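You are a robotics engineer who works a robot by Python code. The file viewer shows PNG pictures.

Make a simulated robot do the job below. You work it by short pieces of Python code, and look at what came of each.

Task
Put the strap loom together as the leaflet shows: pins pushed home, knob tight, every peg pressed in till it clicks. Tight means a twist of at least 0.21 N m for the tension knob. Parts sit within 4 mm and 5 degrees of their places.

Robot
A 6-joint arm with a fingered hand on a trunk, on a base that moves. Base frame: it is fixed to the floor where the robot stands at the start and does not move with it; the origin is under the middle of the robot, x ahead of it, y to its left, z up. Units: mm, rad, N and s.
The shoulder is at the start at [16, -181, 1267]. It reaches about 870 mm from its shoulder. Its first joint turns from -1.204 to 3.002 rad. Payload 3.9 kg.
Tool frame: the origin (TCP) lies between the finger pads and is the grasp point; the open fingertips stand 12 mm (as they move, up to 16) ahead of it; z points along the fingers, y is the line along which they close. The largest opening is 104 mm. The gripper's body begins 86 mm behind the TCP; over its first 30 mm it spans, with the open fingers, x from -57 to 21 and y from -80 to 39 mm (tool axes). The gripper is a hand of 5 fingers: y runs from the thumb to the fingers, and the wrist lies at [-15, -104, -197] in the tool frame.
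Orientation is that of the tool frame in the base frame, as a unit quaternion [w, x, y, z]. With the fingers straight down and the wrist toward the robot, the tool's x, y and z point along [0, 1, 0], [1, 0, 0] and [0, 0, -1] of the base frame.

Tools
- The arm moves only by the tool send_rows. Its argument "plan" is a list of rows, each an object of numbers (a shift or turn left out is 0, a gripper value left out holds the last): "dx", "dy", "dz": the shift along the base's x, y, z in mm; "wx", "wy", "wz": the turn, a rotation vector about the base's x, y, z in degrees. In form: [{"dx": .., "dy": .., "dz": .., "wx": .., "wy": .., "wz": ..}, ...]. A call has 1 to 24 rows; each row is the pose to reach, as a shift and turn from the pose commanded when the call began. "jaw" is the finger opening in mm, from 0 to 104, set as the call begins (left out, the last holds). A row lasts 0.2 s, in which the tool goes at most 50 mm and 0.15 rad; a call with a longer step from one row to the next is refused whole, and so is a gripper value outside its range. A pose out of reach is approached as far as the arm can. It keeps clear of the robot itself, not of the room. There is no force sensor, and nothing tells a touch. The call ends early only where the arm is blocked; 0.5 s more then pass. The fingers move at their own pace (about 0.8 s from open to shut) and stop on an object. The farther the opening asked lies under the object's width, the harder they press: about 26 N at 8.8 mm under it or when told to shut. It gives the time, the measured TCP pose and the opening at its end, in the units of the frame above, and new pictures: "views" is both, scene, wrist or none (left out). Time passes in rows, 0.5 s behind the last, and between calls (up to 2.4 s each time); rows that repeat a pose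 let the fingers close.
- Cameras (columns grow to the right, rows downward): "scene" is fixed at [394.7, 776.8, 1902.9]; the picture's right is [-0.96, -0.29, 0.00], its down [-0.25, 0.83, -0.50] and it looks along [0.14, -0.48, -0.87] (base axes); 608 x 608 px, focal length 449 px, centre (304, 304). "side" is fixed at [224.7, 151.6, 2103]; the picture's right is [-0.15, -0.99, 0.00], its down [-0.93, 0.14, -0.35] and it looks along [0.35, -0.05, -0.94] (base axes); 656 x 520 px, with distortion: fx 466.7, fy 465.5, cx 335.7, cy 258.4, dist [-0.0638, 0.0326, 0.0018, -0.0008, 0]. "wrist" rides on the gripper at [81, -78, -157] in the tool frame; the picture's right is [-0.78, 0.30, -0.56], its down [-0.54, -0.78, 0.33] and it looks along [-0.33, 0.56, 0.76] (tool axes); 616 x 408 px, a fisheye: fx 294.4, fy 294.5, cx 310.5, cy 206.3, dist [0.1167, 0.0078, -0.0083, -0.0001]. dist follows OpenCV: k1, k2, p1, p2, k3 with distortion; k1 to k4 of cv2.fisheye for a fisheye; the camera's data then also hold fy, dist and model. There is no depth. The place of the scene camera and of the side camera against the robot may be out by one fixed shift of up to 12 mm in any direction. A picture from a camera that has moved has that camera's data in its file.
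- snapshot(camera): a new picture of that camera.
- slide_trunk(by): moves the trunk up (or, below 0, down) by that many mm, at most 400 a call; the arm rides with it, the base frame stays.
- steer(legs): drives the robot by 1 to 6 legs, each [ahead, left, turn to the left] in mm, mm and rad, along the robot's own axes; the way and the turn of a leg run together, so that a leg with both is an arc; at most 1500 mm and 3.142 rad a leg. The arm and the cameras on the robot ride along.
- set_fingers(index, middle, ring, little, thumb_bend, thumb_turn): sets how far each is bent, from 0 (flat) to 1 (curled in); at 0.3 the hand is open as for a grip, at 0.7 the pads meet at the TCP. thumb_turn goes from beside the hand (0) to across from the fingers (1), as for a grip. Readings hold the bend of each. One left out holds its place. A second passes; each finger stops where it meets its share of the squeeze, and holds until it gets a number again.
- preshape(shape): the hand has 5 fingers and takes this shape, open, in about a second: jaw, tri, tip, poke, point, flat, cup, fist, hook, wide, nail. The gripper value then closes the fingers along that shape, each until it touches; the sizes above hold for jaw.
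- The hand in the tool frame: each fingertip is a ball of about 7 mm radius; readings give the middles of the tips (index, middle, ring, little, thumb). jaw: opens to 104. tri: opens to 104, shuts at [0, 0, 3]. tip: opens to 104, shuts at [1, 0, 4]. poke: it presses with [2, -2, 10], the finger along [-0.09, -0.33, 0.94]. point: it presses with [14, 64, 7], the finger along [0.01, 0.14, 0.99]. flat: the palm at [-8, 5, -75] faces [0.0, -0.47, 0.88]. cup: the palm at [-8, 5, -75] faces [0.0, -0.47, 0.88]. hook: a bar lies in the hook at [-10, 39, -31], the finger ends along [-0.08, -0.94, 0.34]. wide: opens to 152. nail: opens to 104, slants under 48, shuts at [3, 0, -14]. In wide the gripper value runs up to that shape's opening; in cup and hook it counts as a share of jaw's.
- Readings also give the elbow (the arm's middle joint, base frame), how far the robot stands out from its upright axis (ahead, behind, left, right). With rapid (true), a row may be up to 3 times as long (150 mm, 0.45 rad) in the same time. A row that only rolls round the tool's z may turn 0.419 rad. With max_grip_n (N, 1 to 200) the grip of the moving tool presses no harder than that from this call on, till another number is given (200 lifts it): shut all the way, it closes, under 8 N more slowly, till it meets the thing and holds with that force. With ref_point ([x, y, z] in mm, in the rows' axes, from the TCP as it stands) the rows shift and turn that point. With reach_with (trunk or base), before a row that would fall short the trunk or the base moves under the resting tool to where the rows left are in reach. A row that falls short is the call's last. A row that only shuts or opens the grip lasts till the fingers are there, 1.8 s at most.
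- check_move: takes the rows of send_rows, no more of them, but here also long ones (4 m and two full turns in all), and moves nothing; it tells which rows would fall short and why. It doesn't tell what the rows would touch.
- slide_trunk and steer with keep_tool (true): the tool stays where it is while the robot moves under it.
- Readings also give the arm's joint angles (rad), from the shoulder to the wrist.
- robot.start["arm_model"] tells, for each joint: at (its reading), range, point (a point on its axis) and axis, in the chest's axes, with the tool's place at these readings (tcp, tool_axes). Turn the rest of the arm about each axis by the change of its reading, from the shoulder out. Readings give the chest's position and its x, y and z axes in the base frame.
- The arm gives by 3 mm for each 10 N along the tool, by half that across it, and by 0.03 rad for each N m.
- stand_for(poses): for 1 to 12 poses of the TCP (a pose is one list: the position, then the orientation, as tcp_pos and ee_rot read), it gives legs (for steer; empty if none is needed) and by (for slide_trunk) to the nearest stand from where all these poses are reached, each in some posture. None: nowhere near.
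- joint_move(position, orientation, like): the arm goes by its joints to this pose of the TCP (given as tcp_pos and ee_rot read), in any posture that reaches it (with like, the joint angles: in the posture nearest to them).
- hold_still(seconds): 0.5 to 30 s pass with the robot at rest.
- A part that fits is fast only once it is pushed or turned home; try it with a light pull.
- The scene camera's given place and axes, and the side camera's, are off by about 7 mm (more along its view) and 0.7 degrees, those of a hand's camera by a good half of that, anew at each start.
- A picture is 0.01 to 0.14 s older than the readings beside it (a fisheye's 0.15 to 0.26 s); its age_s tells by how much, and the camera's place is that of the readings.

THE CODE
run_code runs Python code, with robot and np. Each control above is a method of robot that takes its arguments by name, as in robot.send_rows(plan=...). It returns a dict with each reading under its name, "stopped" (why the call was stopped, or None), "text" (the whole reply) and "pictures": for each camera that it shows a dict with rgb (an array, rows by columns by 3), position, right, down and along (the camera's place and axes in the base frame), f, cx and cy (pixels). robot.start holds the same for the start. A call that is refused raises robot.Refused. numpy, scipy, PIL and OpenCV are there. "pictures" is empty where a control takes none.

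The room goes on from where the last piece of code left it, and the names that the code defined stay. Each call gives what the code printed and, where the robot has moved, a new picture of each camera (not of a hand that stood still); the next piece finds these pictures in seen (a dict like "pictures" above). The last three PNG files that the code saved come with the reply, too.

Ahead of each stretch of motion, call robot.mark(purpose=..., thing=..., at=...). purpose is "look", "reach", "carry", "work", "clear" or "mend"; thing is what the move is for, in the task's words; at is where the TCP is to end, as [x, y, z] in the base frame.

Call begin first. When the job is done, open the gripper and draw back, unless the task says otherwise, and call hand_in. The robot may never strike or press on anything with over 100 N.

Request:
begin()

```text
The code runs in /workdir/runs/start0.
time: 0.0
tcp_pos: [489.2, -278.2, 1064.4]
ee_rot: [-0.001, 0.707, 0.707, 0.0]
opening: 103.8
shape: jaw
bend: [0.3, 0.3, 0.3, 0.3, 0.3, 0.97]
fingertips: [[6.0, 58.4, 2.9], [-11.2, 58.9, 4.6], [-28.2, 59.4, 0.2], [-42.5, 57.4, -19.0], [-0.3, -58.6, 1.5]]
joint angles: [0.567, 0.243, 0.0, 2.115, 0.264, -1.998, 0.134]
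elbow: [208.7, -265.0, 1011.7]
trunk travel left (down, up): [-370.0, 87.0]
robot x, y, heading: [2.5, 1.4, 0.001]
stands out: [565.0, 284.0, 284.0, 341.0]
chest position: [-22.4, -4.0, 1265.4]
chest axes: [[0.9997, 0.0001, -0.0225], [0.0, 1.0, 0.0025], [0.0225, -0.0025, 0.9997]]
at 0 s; pictures: scene, wrist, side
```

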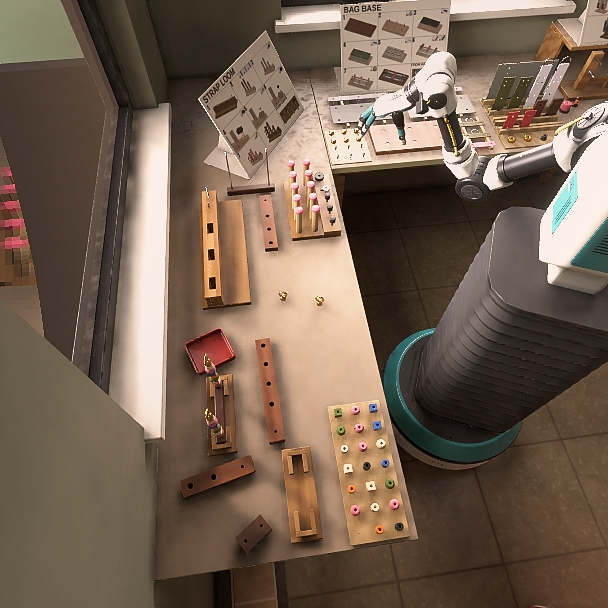

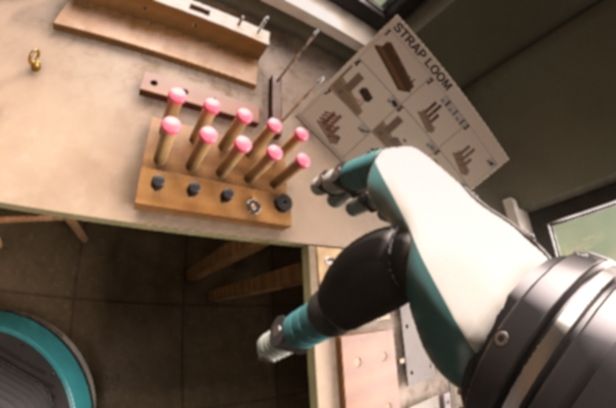

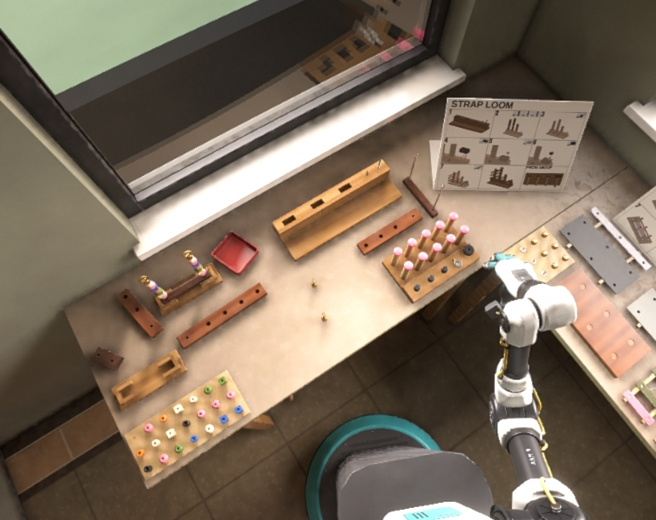

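```python
import cv2, numpy as np
from PIL import Image
print(robot.start.keys())
for k,v in robot.start.items():
    if k not in('pictures','text'): print(k,v)
P=robot.start['pictures']
for k,p in P.items():
    print(k,{a:(b if a!='rgb' else b.shape) for a,b in p.items()})
def crop(p,box,s,name):
    im=Image.fromarray(p['rgb'] if isinstance(p,dict) else p).crop(box)
    im=im.resize((int(im.width*s),int(im.height*s)),Image.LANCZOS); im.save(name)
crop(P['side'],(420,85,610,205),6,'a.png')
crop(P['scene'],(185,20,315,190),6,'b.png')
crop(P['wrist'],(280,0,520,200),5,'c.png')
```

```text
dict_keys(['stopped', 'text', 'time', 'tcp_pos', 'ee_rot', 'opening', 'shape', 'bend', 'fingertips', 'joint angles', 'elbow', 'trunk travel left (down, up)', 'robot x, y, heading', 'stands out', 'chest position', 'chest axes', 'pictures', 'arm_model'])
stopped None
time 0.0
tcp_pos [489.2, -278.2, 1064.4]
ee_rot [-0.001, 0.707, 0.707, 0.0]
opening 103.8
shape jaw
bend [0.3, 0.3, 0.3, 0.3, 0.3, 0.97]
fingertips [[6.0, 58.4, 2.9], [-11.2, 58.9, 4.6], [-28.2, 59.4, 0.2], [-42.5, 57.4, -19.0], [-0.3, -58.6, 1.5]]
joint angles [0.567, 0.243, 0.0, 2.115, 0.264, -1.998, 0.134]
elbow [208.7, -265.0, 1011.7]
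trunk travel left (down, up) [-370.0, 87.0]
robot x, y, heading [2.5, 1.4, 0.001]
stands out [565.0, 284.0, 284.0, 341.0]
chest position [-22.4, -4.0, 1265.4]
chest axes [[0.9997, 0.0001, -0.0225], [0.0, 1.0, 0.0025], [0.0225, -0.0025, 0.9997]]
arm_model {'at': [0.56758, 0.2419, 0.0, 2.11447, 0.26389, -1.99875, 0.13526], 'range': [[-1.15192, 2.96706], [-0.40143, 2.56563], [0.0, 0.0], [0.03491, 2.51327], [-2.86234, 2.86234], [-2.00713, 2.00713], [-3.00197, 3.00197]], 'point': [[38.6, -108.4, 1.3], [38.6, -178.1, 1.5], [90.5, -202.1, -79.7], [236.7, -258.1, -253.0], [306.8, -252.0, -179.8], [406.3, -287.2, 7.7], [440.3, -287.3, -35.5]], 'axis': [[-0.0001, -1.0, 0.0025], [-0.8426, -0.0013, -0.5385], [0.0, 0.0, 0.0], [-0.1291, -0.9704, 0.2043], [0.4507, 0.1261, 0.8837], [0.1058, -0.9905, 0.0874], [0.6194, -0.0031, -0.7851]], 'slides': [False, False, False, False, False, False, False], 'tcp': [515.1, -272.9, -187.3], 'tool_axes': [[0.0001, 1.0, -0.0039], [0.9998, 0.0, 0.0222], [0.0222, -0.0039, -0.9997]]}
scene {'position': array([ 394.7,  776.8, 1902.9]), 'right': array([-0.9583, -0.2857,  0.    ]), 'down': array([-0.2473,  0.8297, -0.5004]), 'along': array([ 0.143 , -0.4796, -0.8658]), 'f': 448.7, 'cx': 304.0, 'cy': 304.0, 'age_s': 0.035, 'rgb': (608, 608, 3)}
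wrist {'position': array([ 410.2, -196.3, 1223. ]), 'right': array([ 0.2977, -0.7765,  0.5553]), 'down': array([-0.7764, -0.5354, -0.3324]), 'along': array([ 0.5554, -0.3322, -0.7624]), 'f': 294.4, 'cx': 310.5, 'cy': 206.3, 'fy': 294.5, 'dist': array([ 1.167e-01,  7.800e-03, -8.300e-03, -1.000e-04]), 'model': 'fisheye', 'age_s': 0.22, 'rgb': (408, 616, 3)}
side {'position': array([ 224.7,  151.6, 2103. ]), 'right': array([-0.1486, -0.9889,  0.    ]), 'down': array([-0.9252,  0.139 , -0.3531]), 'along': array([ 0.3492, -0.0525, -0.9356]), 'f': 466.7, 'cx': 335.7, 'cy': 258.4, 'fy': 465.5, 'dist': array([-0.0638,  0.0326,  0.0018, -0.0008,  0.    ]), 'model': 'radial', 'age_s': 0.043, 'rgb': (520, 656, 3)}
at 0 s; pictures: a.png, b.png, c.png
```

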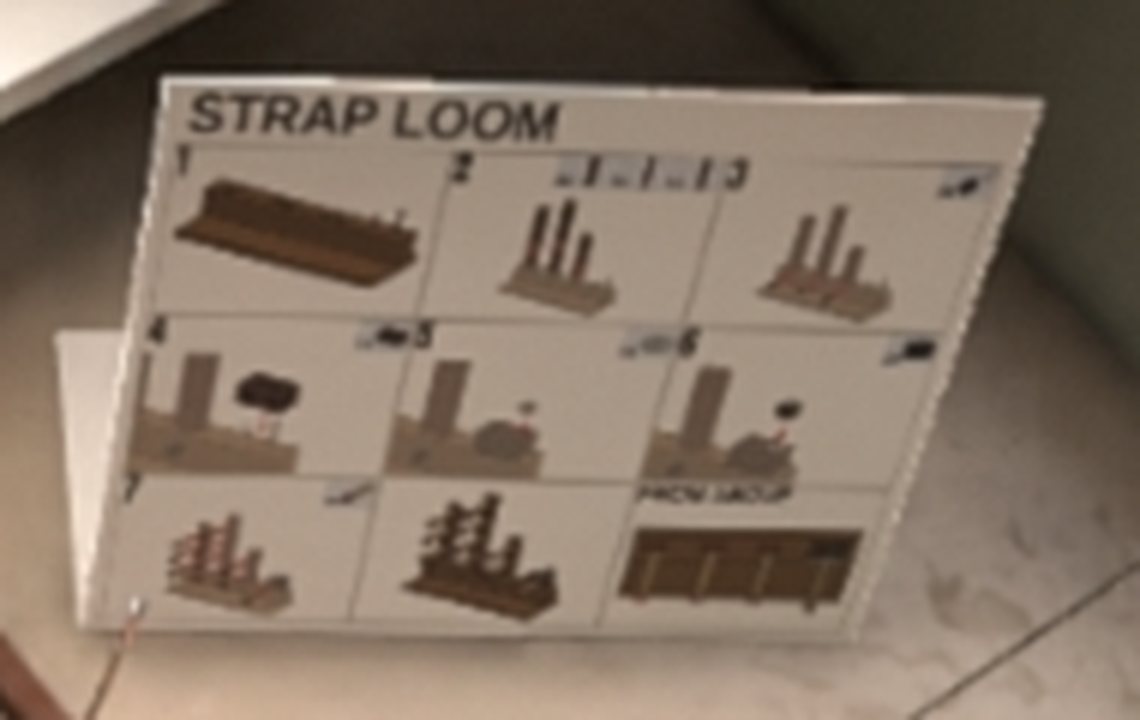

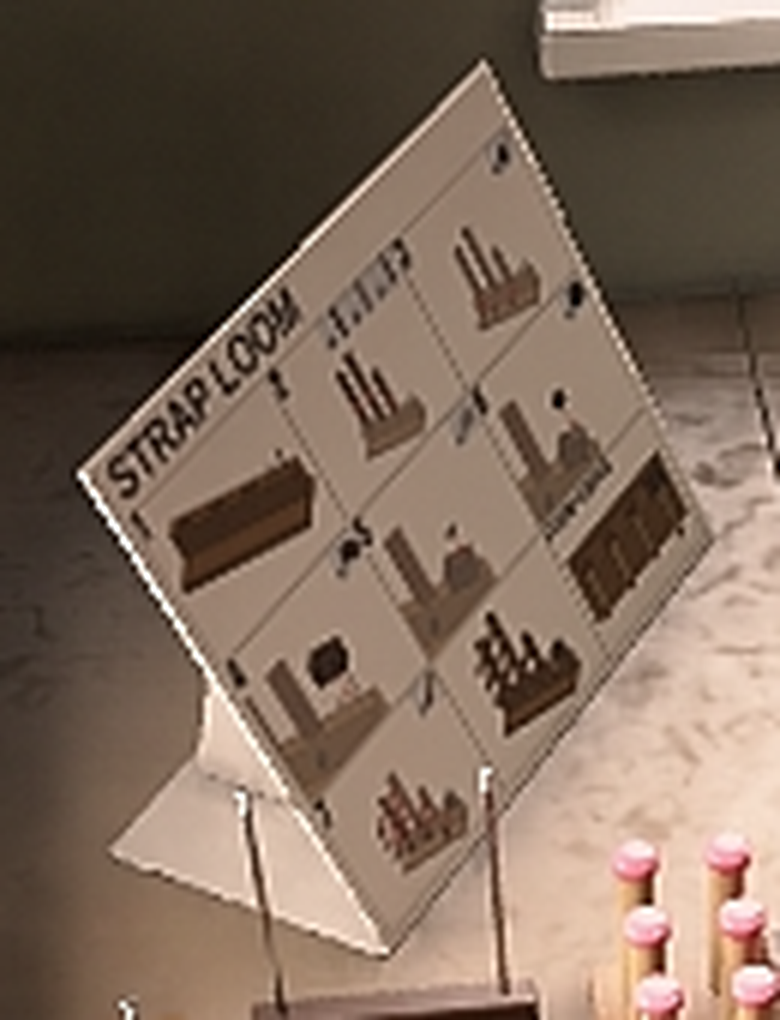

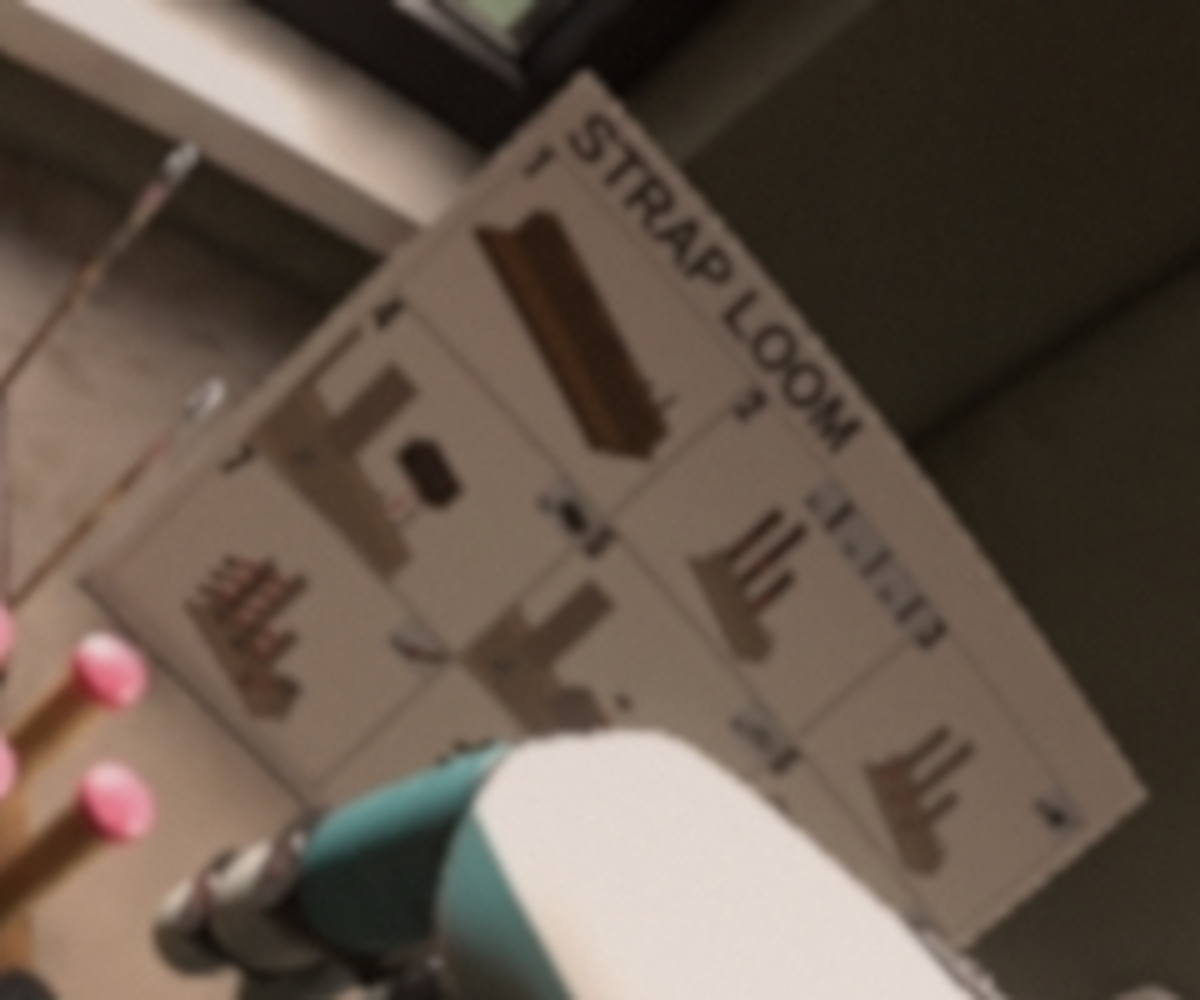

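```python
crop(P['side'],(260,140,500,330),5.5,'a.png')
crop(P['scene'],(180,135,360,320),6.5,'b.png')
crop(P['wrist'],(10,0,340,250),4,'c.png')
```

```text
at 0 s; pictures: a.png, b.png, c.png
```

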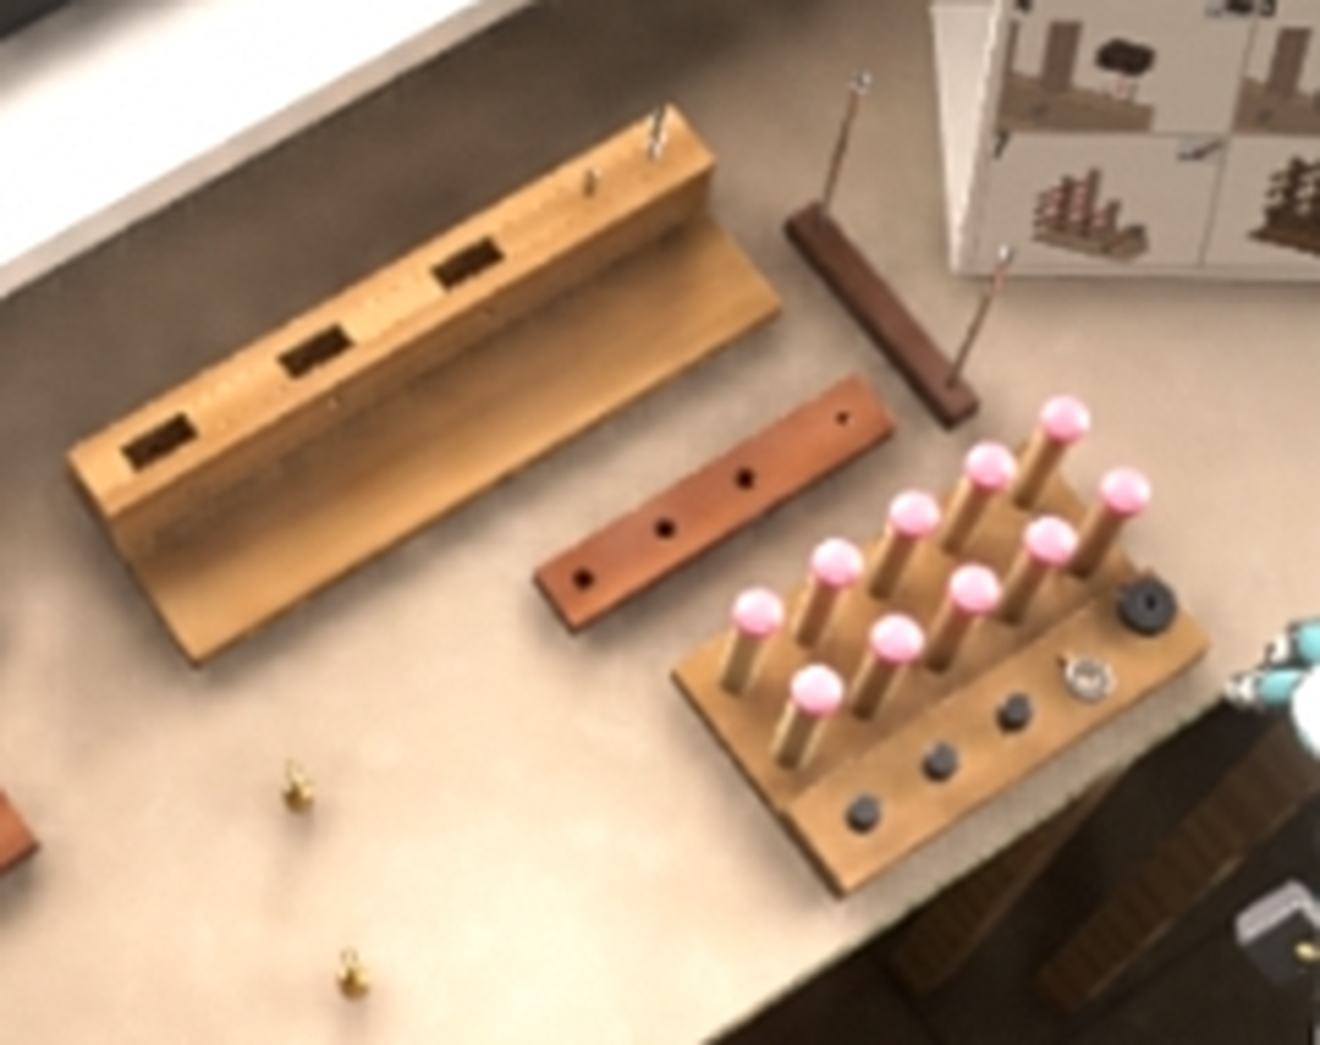

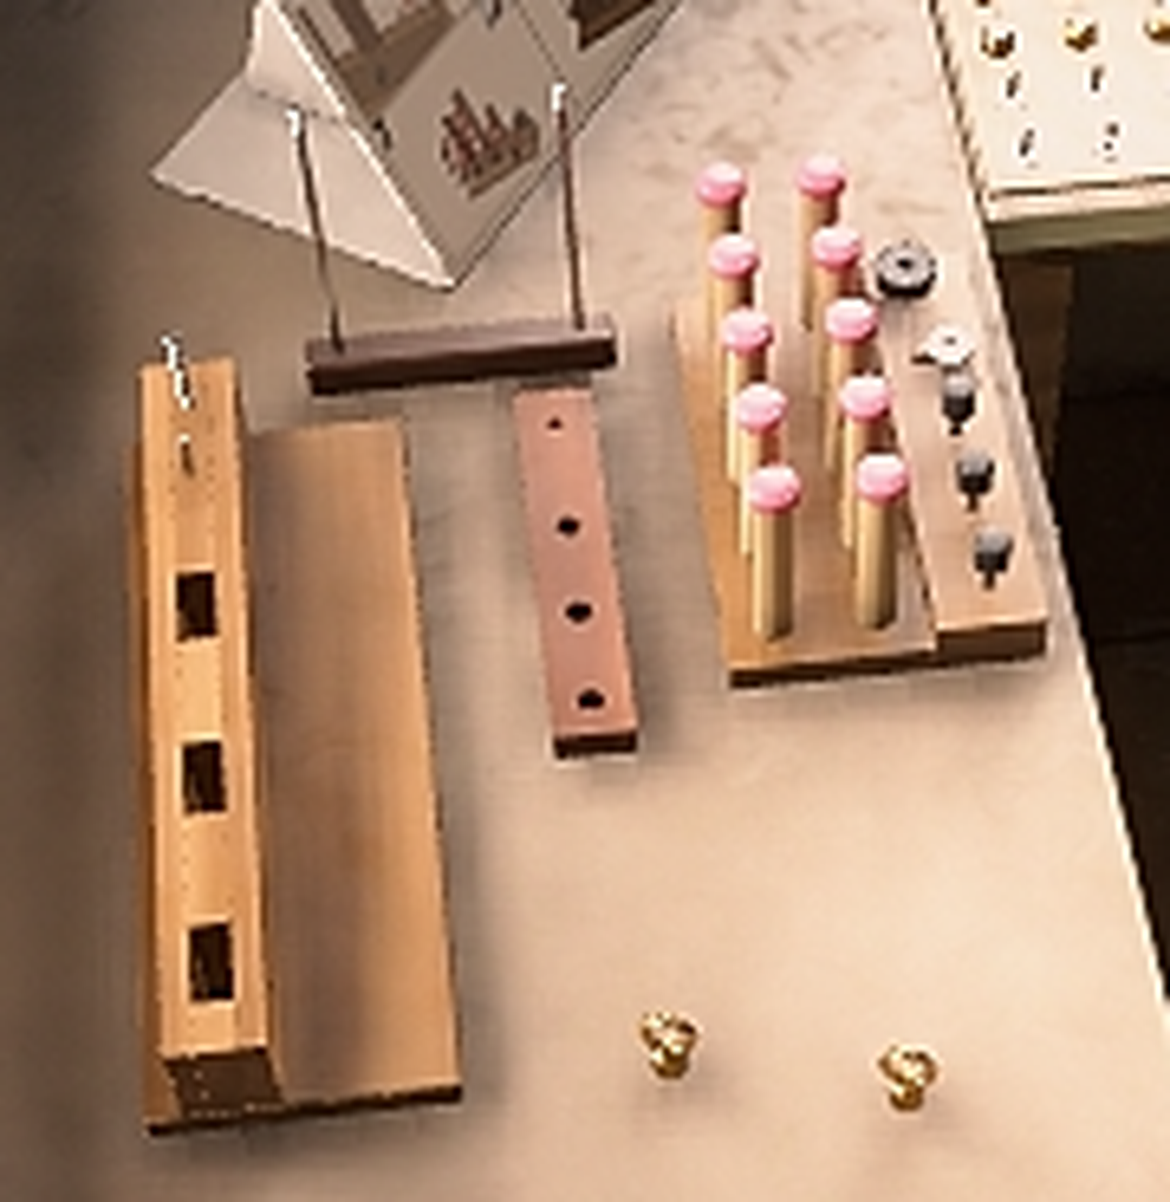

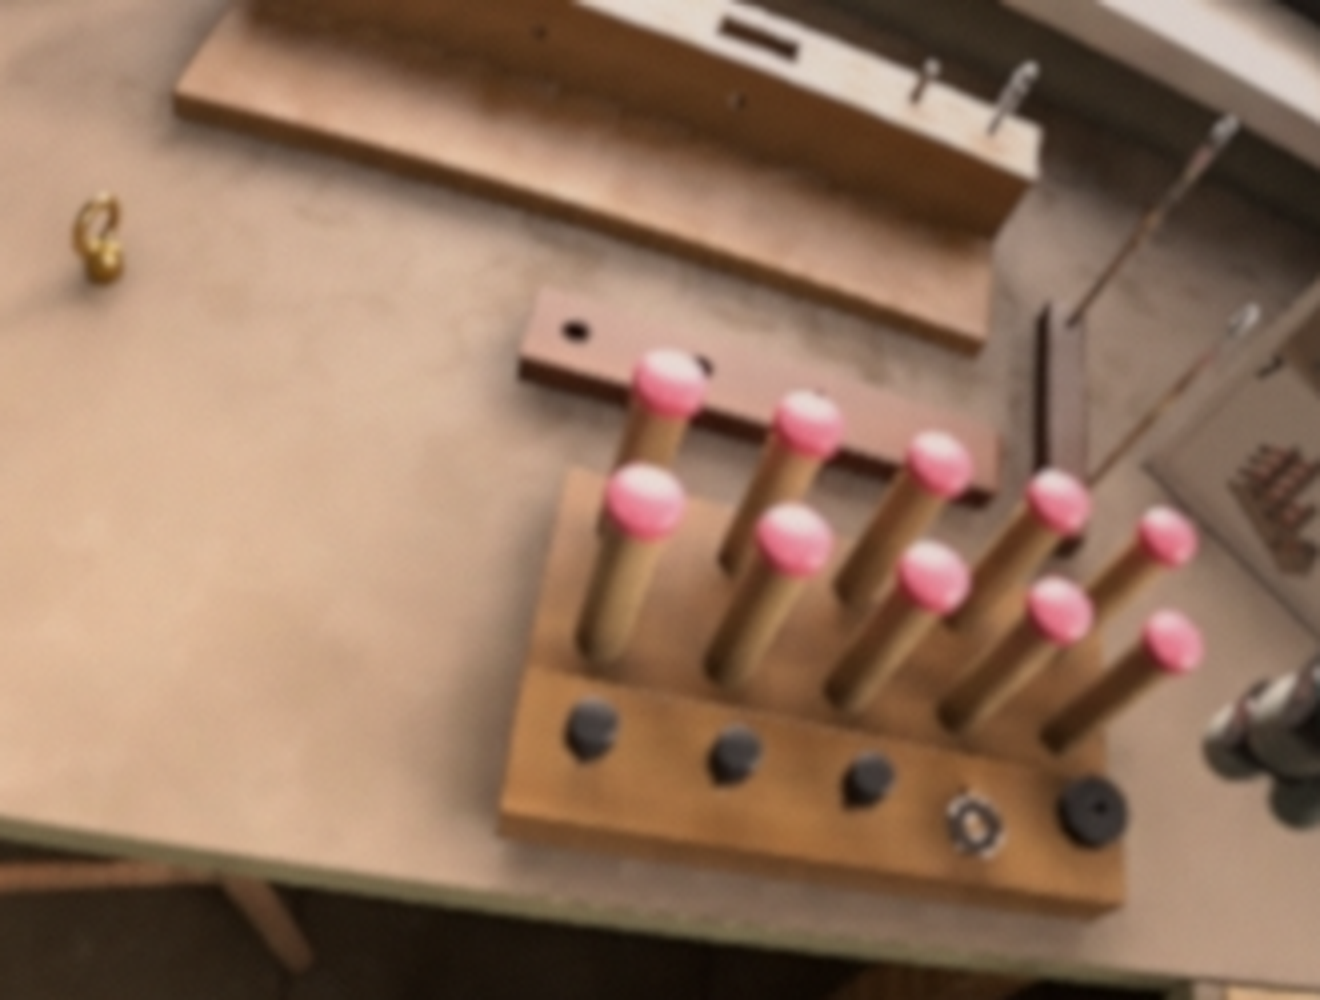

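```python
crop(P['side'],(60,220,340,500),4.5,'a.png')
crop(P['scene'],(150,280,430,580),4.2,'b.png')
crop(P['scene'],(310,0,608,190),4.5,'c.png')
```

```text
at 0 s; pictures: a.png, b.png, c.png
```

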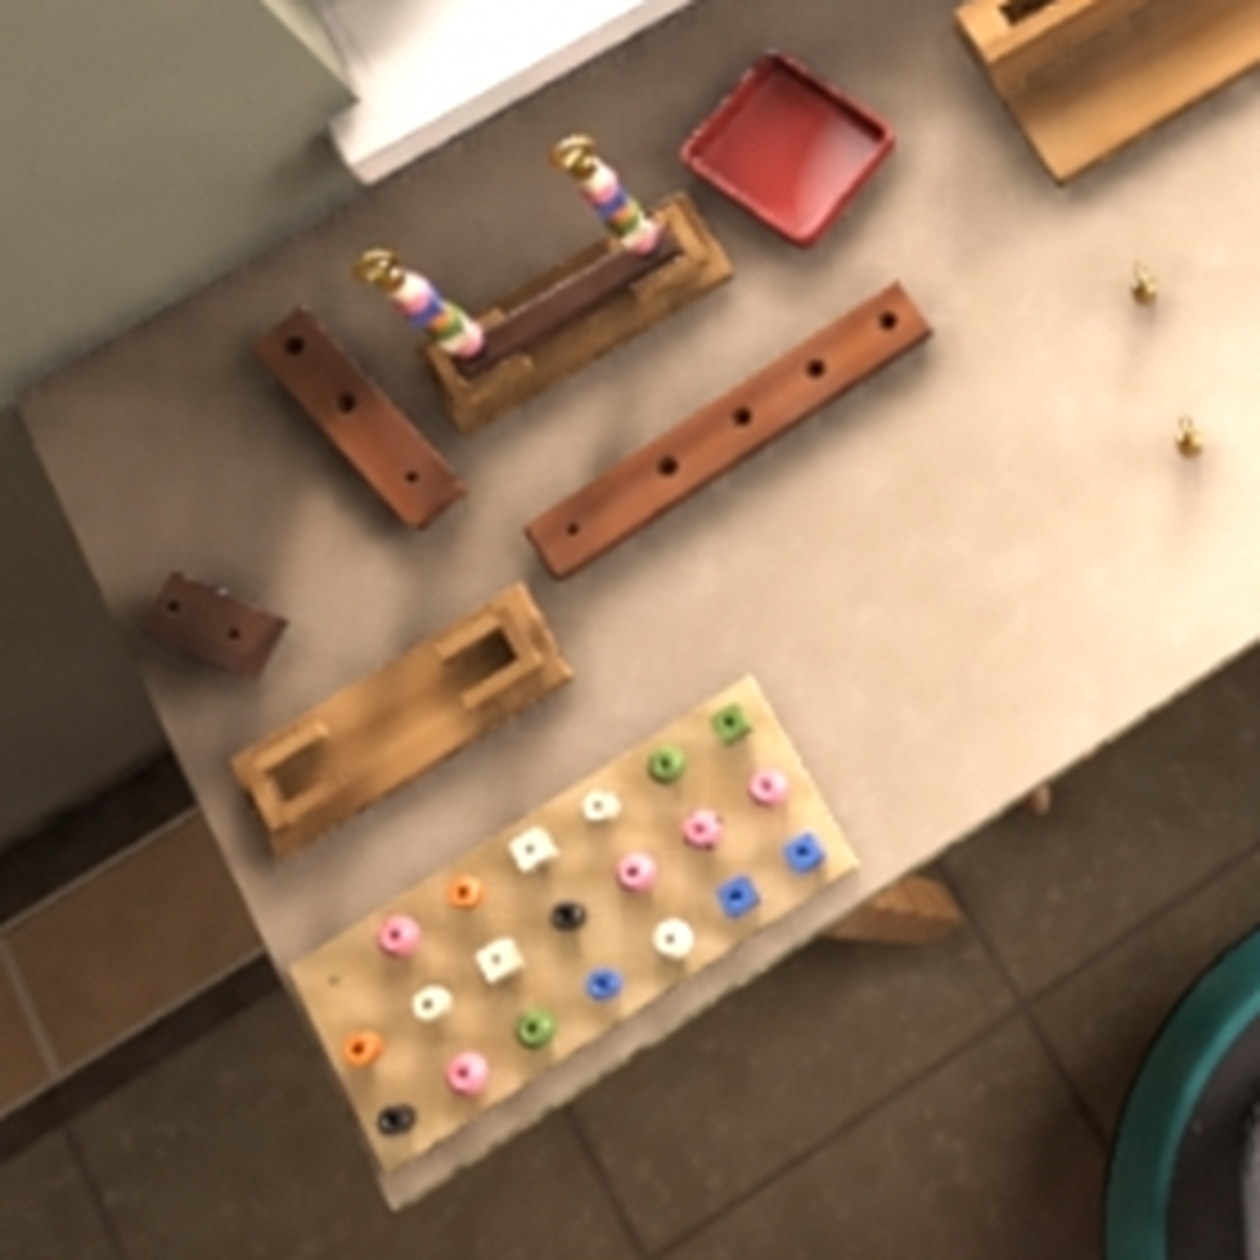

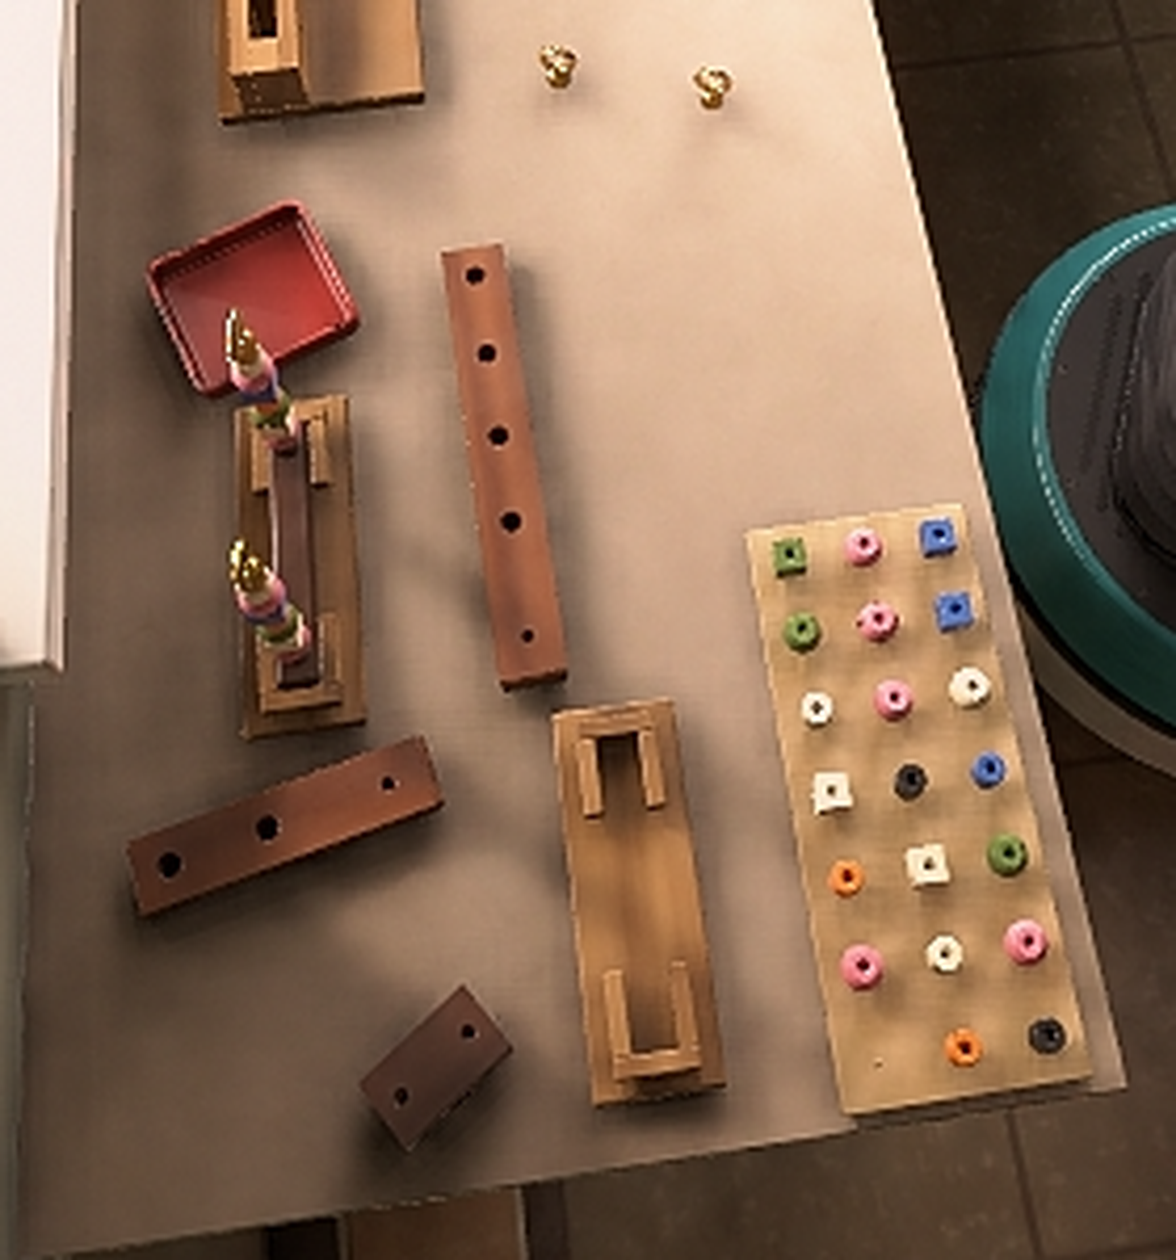

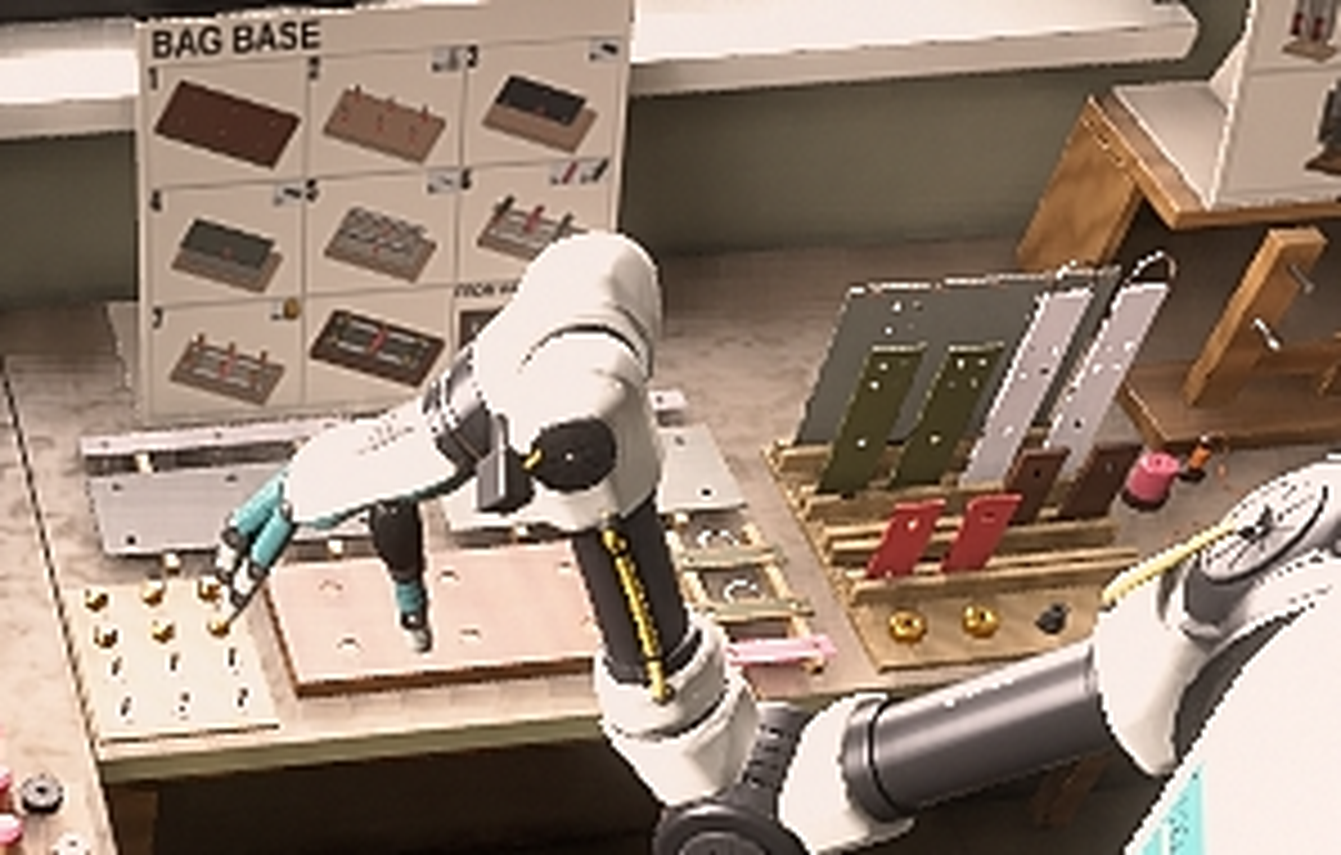

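```python
lib = r'''
import cv2, numpy as np, pickle
from PIL import Image, ImageDraw
from scipy.spatial.transform import Rotation as Rot
from scipy.optimize import least_squares
np.set_printoptions(precision=2, suppress=True, linewidth=160)
def camR(p):
    R=np.array([p['right'],p['down'],p['along']],float)
    u,s,vt=np.linalg.svd(R); return u@vt
def proj(p,X):
    X=np.atleast_2d(np.array(X,float))
    c=(X-p['position'])@camR(p).T
    fx=p['f']; fy=p.get('fy',fx); m=p.get('model')
    if m=='fisheye':
        r=np.hypot(c[:,0],c[:,1]); th=np.arctan2(r,c[:,2]); k=p['dist']
        td=th*(1+k[0]*th**2+k[1]*th**4+k[2]*th**6+k[3]*th**8)
        x=c[:,0]/np.maximum(r,1e-9)*td; y=c[:,1]/np.maximum(r,1e-9)*td
    else:
        x=c[:,0]/c[:,2]; y=c[:,1]/c[:,2]
        if m=='radial':
            k1,k2,p1,p2,k3=p['dist']; r2=x*x+y*y; g=1+k1*r2+k2*r2**2+k3*r2**3
            x,y=x*g+2*p1*x*y+p2*(r2+2*x*x), y*g+p1*(r2+2*y*y)+2*p2*x*y
    return np.stack([fx*x+p['cx'],fy*y+p['cy']],1)
def ray(p,uv):
    uv=np.atleast_2d(np.array(uv,float))
    fx=p['f']; fy=p.get('fy',fx); m=p.get('model')
    x=(uv[:,0]-p['cx'])/fx; y=(uv[:,1]-p['cy'])/fy
    if m=='fisheye':
        td=np.hypot(x,y); th=td.copy(); k=p['dist']
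        for i in range(20):
            f=th*(1+k[0]*th**2+k[1]*th**4+k[2]*th**6+k[3]*th**8)-td
            d=1+3*k[0]*th**2+5*k[1]*th**4+7*k[2]*th**6+9*k[3]*th**8
            th=th-f/d
        s=np.sin(th)/np.maximum(td,1e-9)
        c=np.stack([x*s,y*s,np.cos(th)],1)
    else:
        if m=='radial':
            k1,k2,p1,p2,k3=p['dist']; x0,y0=x.copy(),y.copy()
            for i in range(20):
                r2=x*x+y*y; g=1+k1*r2+k2*r2**2+k3*r2**3
                x,y=(x0-2*p1*x*y-p2*(r2+2*x*x))/g,(y0-p1*(r2+2*y*y)-2*p2*x*y)/g
        c=np.stack([x,y,np.ones_like(x)],1); c/=np.linalg.norm(c,axis=1)[:,None]
    return c@camR(p)
def onz(p,uv,z):
    d=ray(p,uv); t=(z-p['position'][2])/d[:,2]
    return (p['position']+d*t[:,None]).squeeze()
def onplane(p,uv,p0,n):
    d=ray(p,uv); t=((np.array(p0)-p['position'])@n)/(d@n)
    return (p['position']+d*t[:,None]).squeeze()
def tri(obs):
    A=np.zeros((3,3)); b=np.zeros(3)
    for p,uv in obs:
        d=ray(p,uv)[0]; M=np.eye(3)-np.outer(d,d); A+=M; b+=M@p['position']
    X=np.linalg.solve(A,b)
    return X,[np.round(proj(p,X)[0]-uv,1) for p,uv in obs]
def q2R(q): return Rot.from_quat([q[1],q[2],q[3],q[0]]).as_matrix()
def R2q(R):
    q=Rot.from_matrix(R).as_quat(); return [q[3],q[0],q[1],q[2]]
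def rv(v,deg=True): return Rot.from_rotvec(np.radians(v) if deg else v).as_matrix()
def unit(v): v=np.array(v,float); return v/np.linalg.norm(v)
def zoom(p,box,s,name,pts=None,lines=None,grid=10,gain=1.0):
    """crop with pixel-centre ticks; pts/lines in pixel coordinates"""
    rgb=p['rgb'] if isinstance(p,dict) else p
    x0,y0,x1,y1=[int(v) for v in box]
    W,H=int((x1-x0)*s),int((y1-y0)*s)
    M=np.array([[1/s,0,x0],[0,1/s,y0]],float)
    im=cv2.warpAffine(np.ascontiguousarray(rgb),M,(W,H),flags=cv2.INTER_CUBIC|cv2.WARP_INVERSE_MAP)
    if gain!=1.0: im=(255*(im/255.)**(1/gain)).astype(np.uint8)
    im=Image.fromarray(im); d=ImageDraw.Draw(im)
    f=lambda q:((q[0]-x0)*s,(q[1]-y0)*s)
    if grid:
        for x in range((x0//grid+1)*grid,x1,grid):
            d.line([((x-x0)*s,0),((x-x0)*s,8)],fill=(0,255,255)); d.text(((x-x0)*s+2,8),str(x),fill=(0,255,255))
        for y in range((y0//grid+1)*grid,y1,grid):
            d.line([(0,(y-y0)*s),(8,(y-y0)*s)],fill=(0,255,255)); d.text((10,(y-y0)*s-5),str(y),fill=(0,255,255))
    if lines is not None:
        for L in lines: d.line([f(q) for q in L],fill=(0,255,0),width=1)
    if pts is not None:
        for q in pts:
            a,b=f(q); d.line([(a-4,b),(a+4,b)],fill=(0,255,255)); d.line([(a,b-4),(a,b+4)],fill=(0,255,255))
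    if name: im.save(name)
    return im
'''
open('lib.py','w').write(lib); exec(lib)
S0,C0,W0=P['side'],P['scene'],P['wrist']
s1=robot.snapshot(camera='side'); print(s1['text'][:300])
d=s1['pictures']['side']['rgb'].astype(int)-S0['rgb']; print(d.std(),np.abs(d).max())
def a_(x,y): return (260+x/5.5-0.5,140+y/5.5-0.5)
def b_(x,y): return (180+x/6.5-0.5,135+y/6.5-0.5)
def c_(x,y): return (10+x/4-0.5,0+y/4-0.5)
feat={'holeM1':((583,579),(590,699),(576,330)),
'peg_nl':((816,689),(881,478),(646,499)),
'peg_fl':((757,611),(774,487),(669,382)),
'peg_nr':((1125,490),(821,175),(1172,641)),
'peg_fr':((1064,419),(721,184),(1166,536)),
'knob':((1148,602),(906,263),(1098,807)),
'mort3':((467,262),(196,605),(759,38)),
'plate_nl':((197,657),(460,1087),(177,95)),
'plate_nr':((781,305),(400,420),(985,342)),
'beam_nr':((714,156),(233,360),(1037,175)),
}
for k,(a,b,c) in feat.items():
    print(k,tri([(S0,a_(*a)),(C0,b_(*b)),(W0,c_(*c))]), tri([(S0,a_(*a)),(C0,b_(*b))])[0])
```

```text
taken
1.094748693535169 5
holeM1 (array([744.36, -20.39, 795.5 ]), [array([ 0.8, -0.5]), array([-0.9, -0.5]), array([-3.,  1.])]) [740.79 -17.01 799.03]
peg_nl (array([ 630.36, -114.68,  886.84]), [array([ 1. , -0.2]), array([-1.4, -0.9]), array([-4.5,  1.7])]) [ 626.93 -110.81  889.79]
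peg_fl (array([675.14, -93.46, 888.58]), [array([ 1.1, -0. ]), array([-1.3, -0.8]), array([-3.9,  0.9])]) [671.58 -88.97 892.97]
peg_nr (array([ 711.54, -294.82,  891.07]), [array([0.7, 0.4]), array([-1. , -1.6]), array([-3.7,  0.7])]) [ 710.49 -293.17  888.71]
peg_fr (array([ 756.08, -273.39,  891.74]), [array([0.9, 0.3]), array([-0.9, -1.4]), array([-3.5,  0.4])]) [ 754.63 -270.64  890.93]
knob (array([ 672.55, -316.14,  823.87]), [array([0.8, 0.2]), array([-1.1, -1.4]), array([-3.8,  0.9])]) [ 670.57 -313.25  823.11]
mort3 (array([921.29,  16.61, 846.31]), [array([ 1.1, -0.2]), array([-0.9, -0.5]), array([-2.4,  0.2])]) [916.96  20.63 851.19]
plate_nl (array([731.62, 196.77, 790.38]), [array([ 0.5, -0.3]), array([-1. , -0.5]), array([-2.1,  1. ])]) [728.87 198.31 792.72]
plate_nr (array([ 894.82, -163.25,  794.81]), [array([ 1., -0.]), array([-0.8, -0.8]), array([-2.6,  0.2])]) [ 891.56 -159.    797.74]
beam_nr (array([ 964.5 , -131.78,  849.09]), [array([1.1, 0.5]), array([-1.3, -1.2]), array([-2.6,  0.1])]) [ 961.07 -127.48  851.88]
at 0 s; pictures: none, as the robot has not moved
```

```python
def avg(cam,n=6):
    ps=[robot.snapshot(camera=cam)['pictures'][cam] for i in range(n)]
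    p=dict(ps[-1]); p['f32']=np.mean([q['rgb'].astype(np.float32) for q in ps],0); p['rgb']=np.clip(p['f32']+0.5,0,255).astype(np.uint8); return p
S0=avg('side',8); C0=avg('scene',8); W0=avg('wrist',8)
print(robot.snapshot(camera='side').keys())
def rect(p,O,ex,ey,w,h,s):
    xs,ys=np.meshgrid(np.arange(int(w*s))/s,np.arange(int(h*s))/s)
    X=np.array(O)+xs[...,None]*np.array(ex)+ys[...,None]*np.array(ey)
    uv=proj(p,X.reshape(-1,3)).reshape(xs.shape+(2,)).astype(np.float32)
    return cv2.remap(p['rgb'],uv[...,0],uv[...,1],cv2.INTER_LANCZOS4)
def l_(x,y): return (420+x/6-0.5,85+y/6-0.5)
def m_(x,y): return (185+x/6-0.5,20+y/6-0.5)
TL=tri([(S0,l_(162,77)),(C0,m_(79,475))]); TR=tri([(S0,l_(1044,101)),(C0,m_(485,62))]); BL=tri([(S0,l_(79,630)),(C0,m_(385,955))]); BR=tri([(S0,l_(856,638)),(C0,m_(716,540))])
print(TL,TR,BL,BR)
def quad(p,pts,W=1300,H=1000):
    M=cv2.getPerspectiveTransform(np.float32([[0,0],[W,0],[0,H],[W,H]]),np.float32(pts))
    im=cv2.warpPerspective(p['f32'],M,(W,H),flags=cv2.INTER_LANCZOS4|cv2.WARP_INVERSE_MAP)
    im=np.clip((im-20)/(np.percentile(im,95)-20)*235,0,255).astype(np.uint8); return im
Image.fromarray(quad(S0,[l_(162,77),l_(1044,101),l_(79,630),l_(856,638)])).save('a.png')
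Image.fromarray(quad(C0,[m_(79,475),m_(485,62),m_(385,955),m_(716,540)])).save('b.png')
U=unit([0.413,-0.911,0]); N=np.array([-U[1],U[0],0]); Z=np.array([0,0,1.])
im=rect(S0,N*1150+U*(-750)+Z*795,U,-N,1600,800,0.9); Image.fromarray(im).save('c.png')
```

```text
dict_keys(['stopped', 'text', 'taken', 'pictures'])
(array([1047.37, -287.23, 1049.5 ]), [array([0. , 1.5]), array([-1.1, -1. ])]) (array([ 980.04, -705.76, 1043.65]), [array([-0.1,  2.2]), array([-1.4, -1.4])]) (array([ 904.91, -266.17,  783.48]), [array([0. , 0.3]), array([-0.2, -0.2])]) (array([ 838.8 , -690.51,  772.26]), [array([-0.1,  2.2]), array([-1.5, -1.2])])
at 0 s; pictures: a.png, b.png, c.png
```

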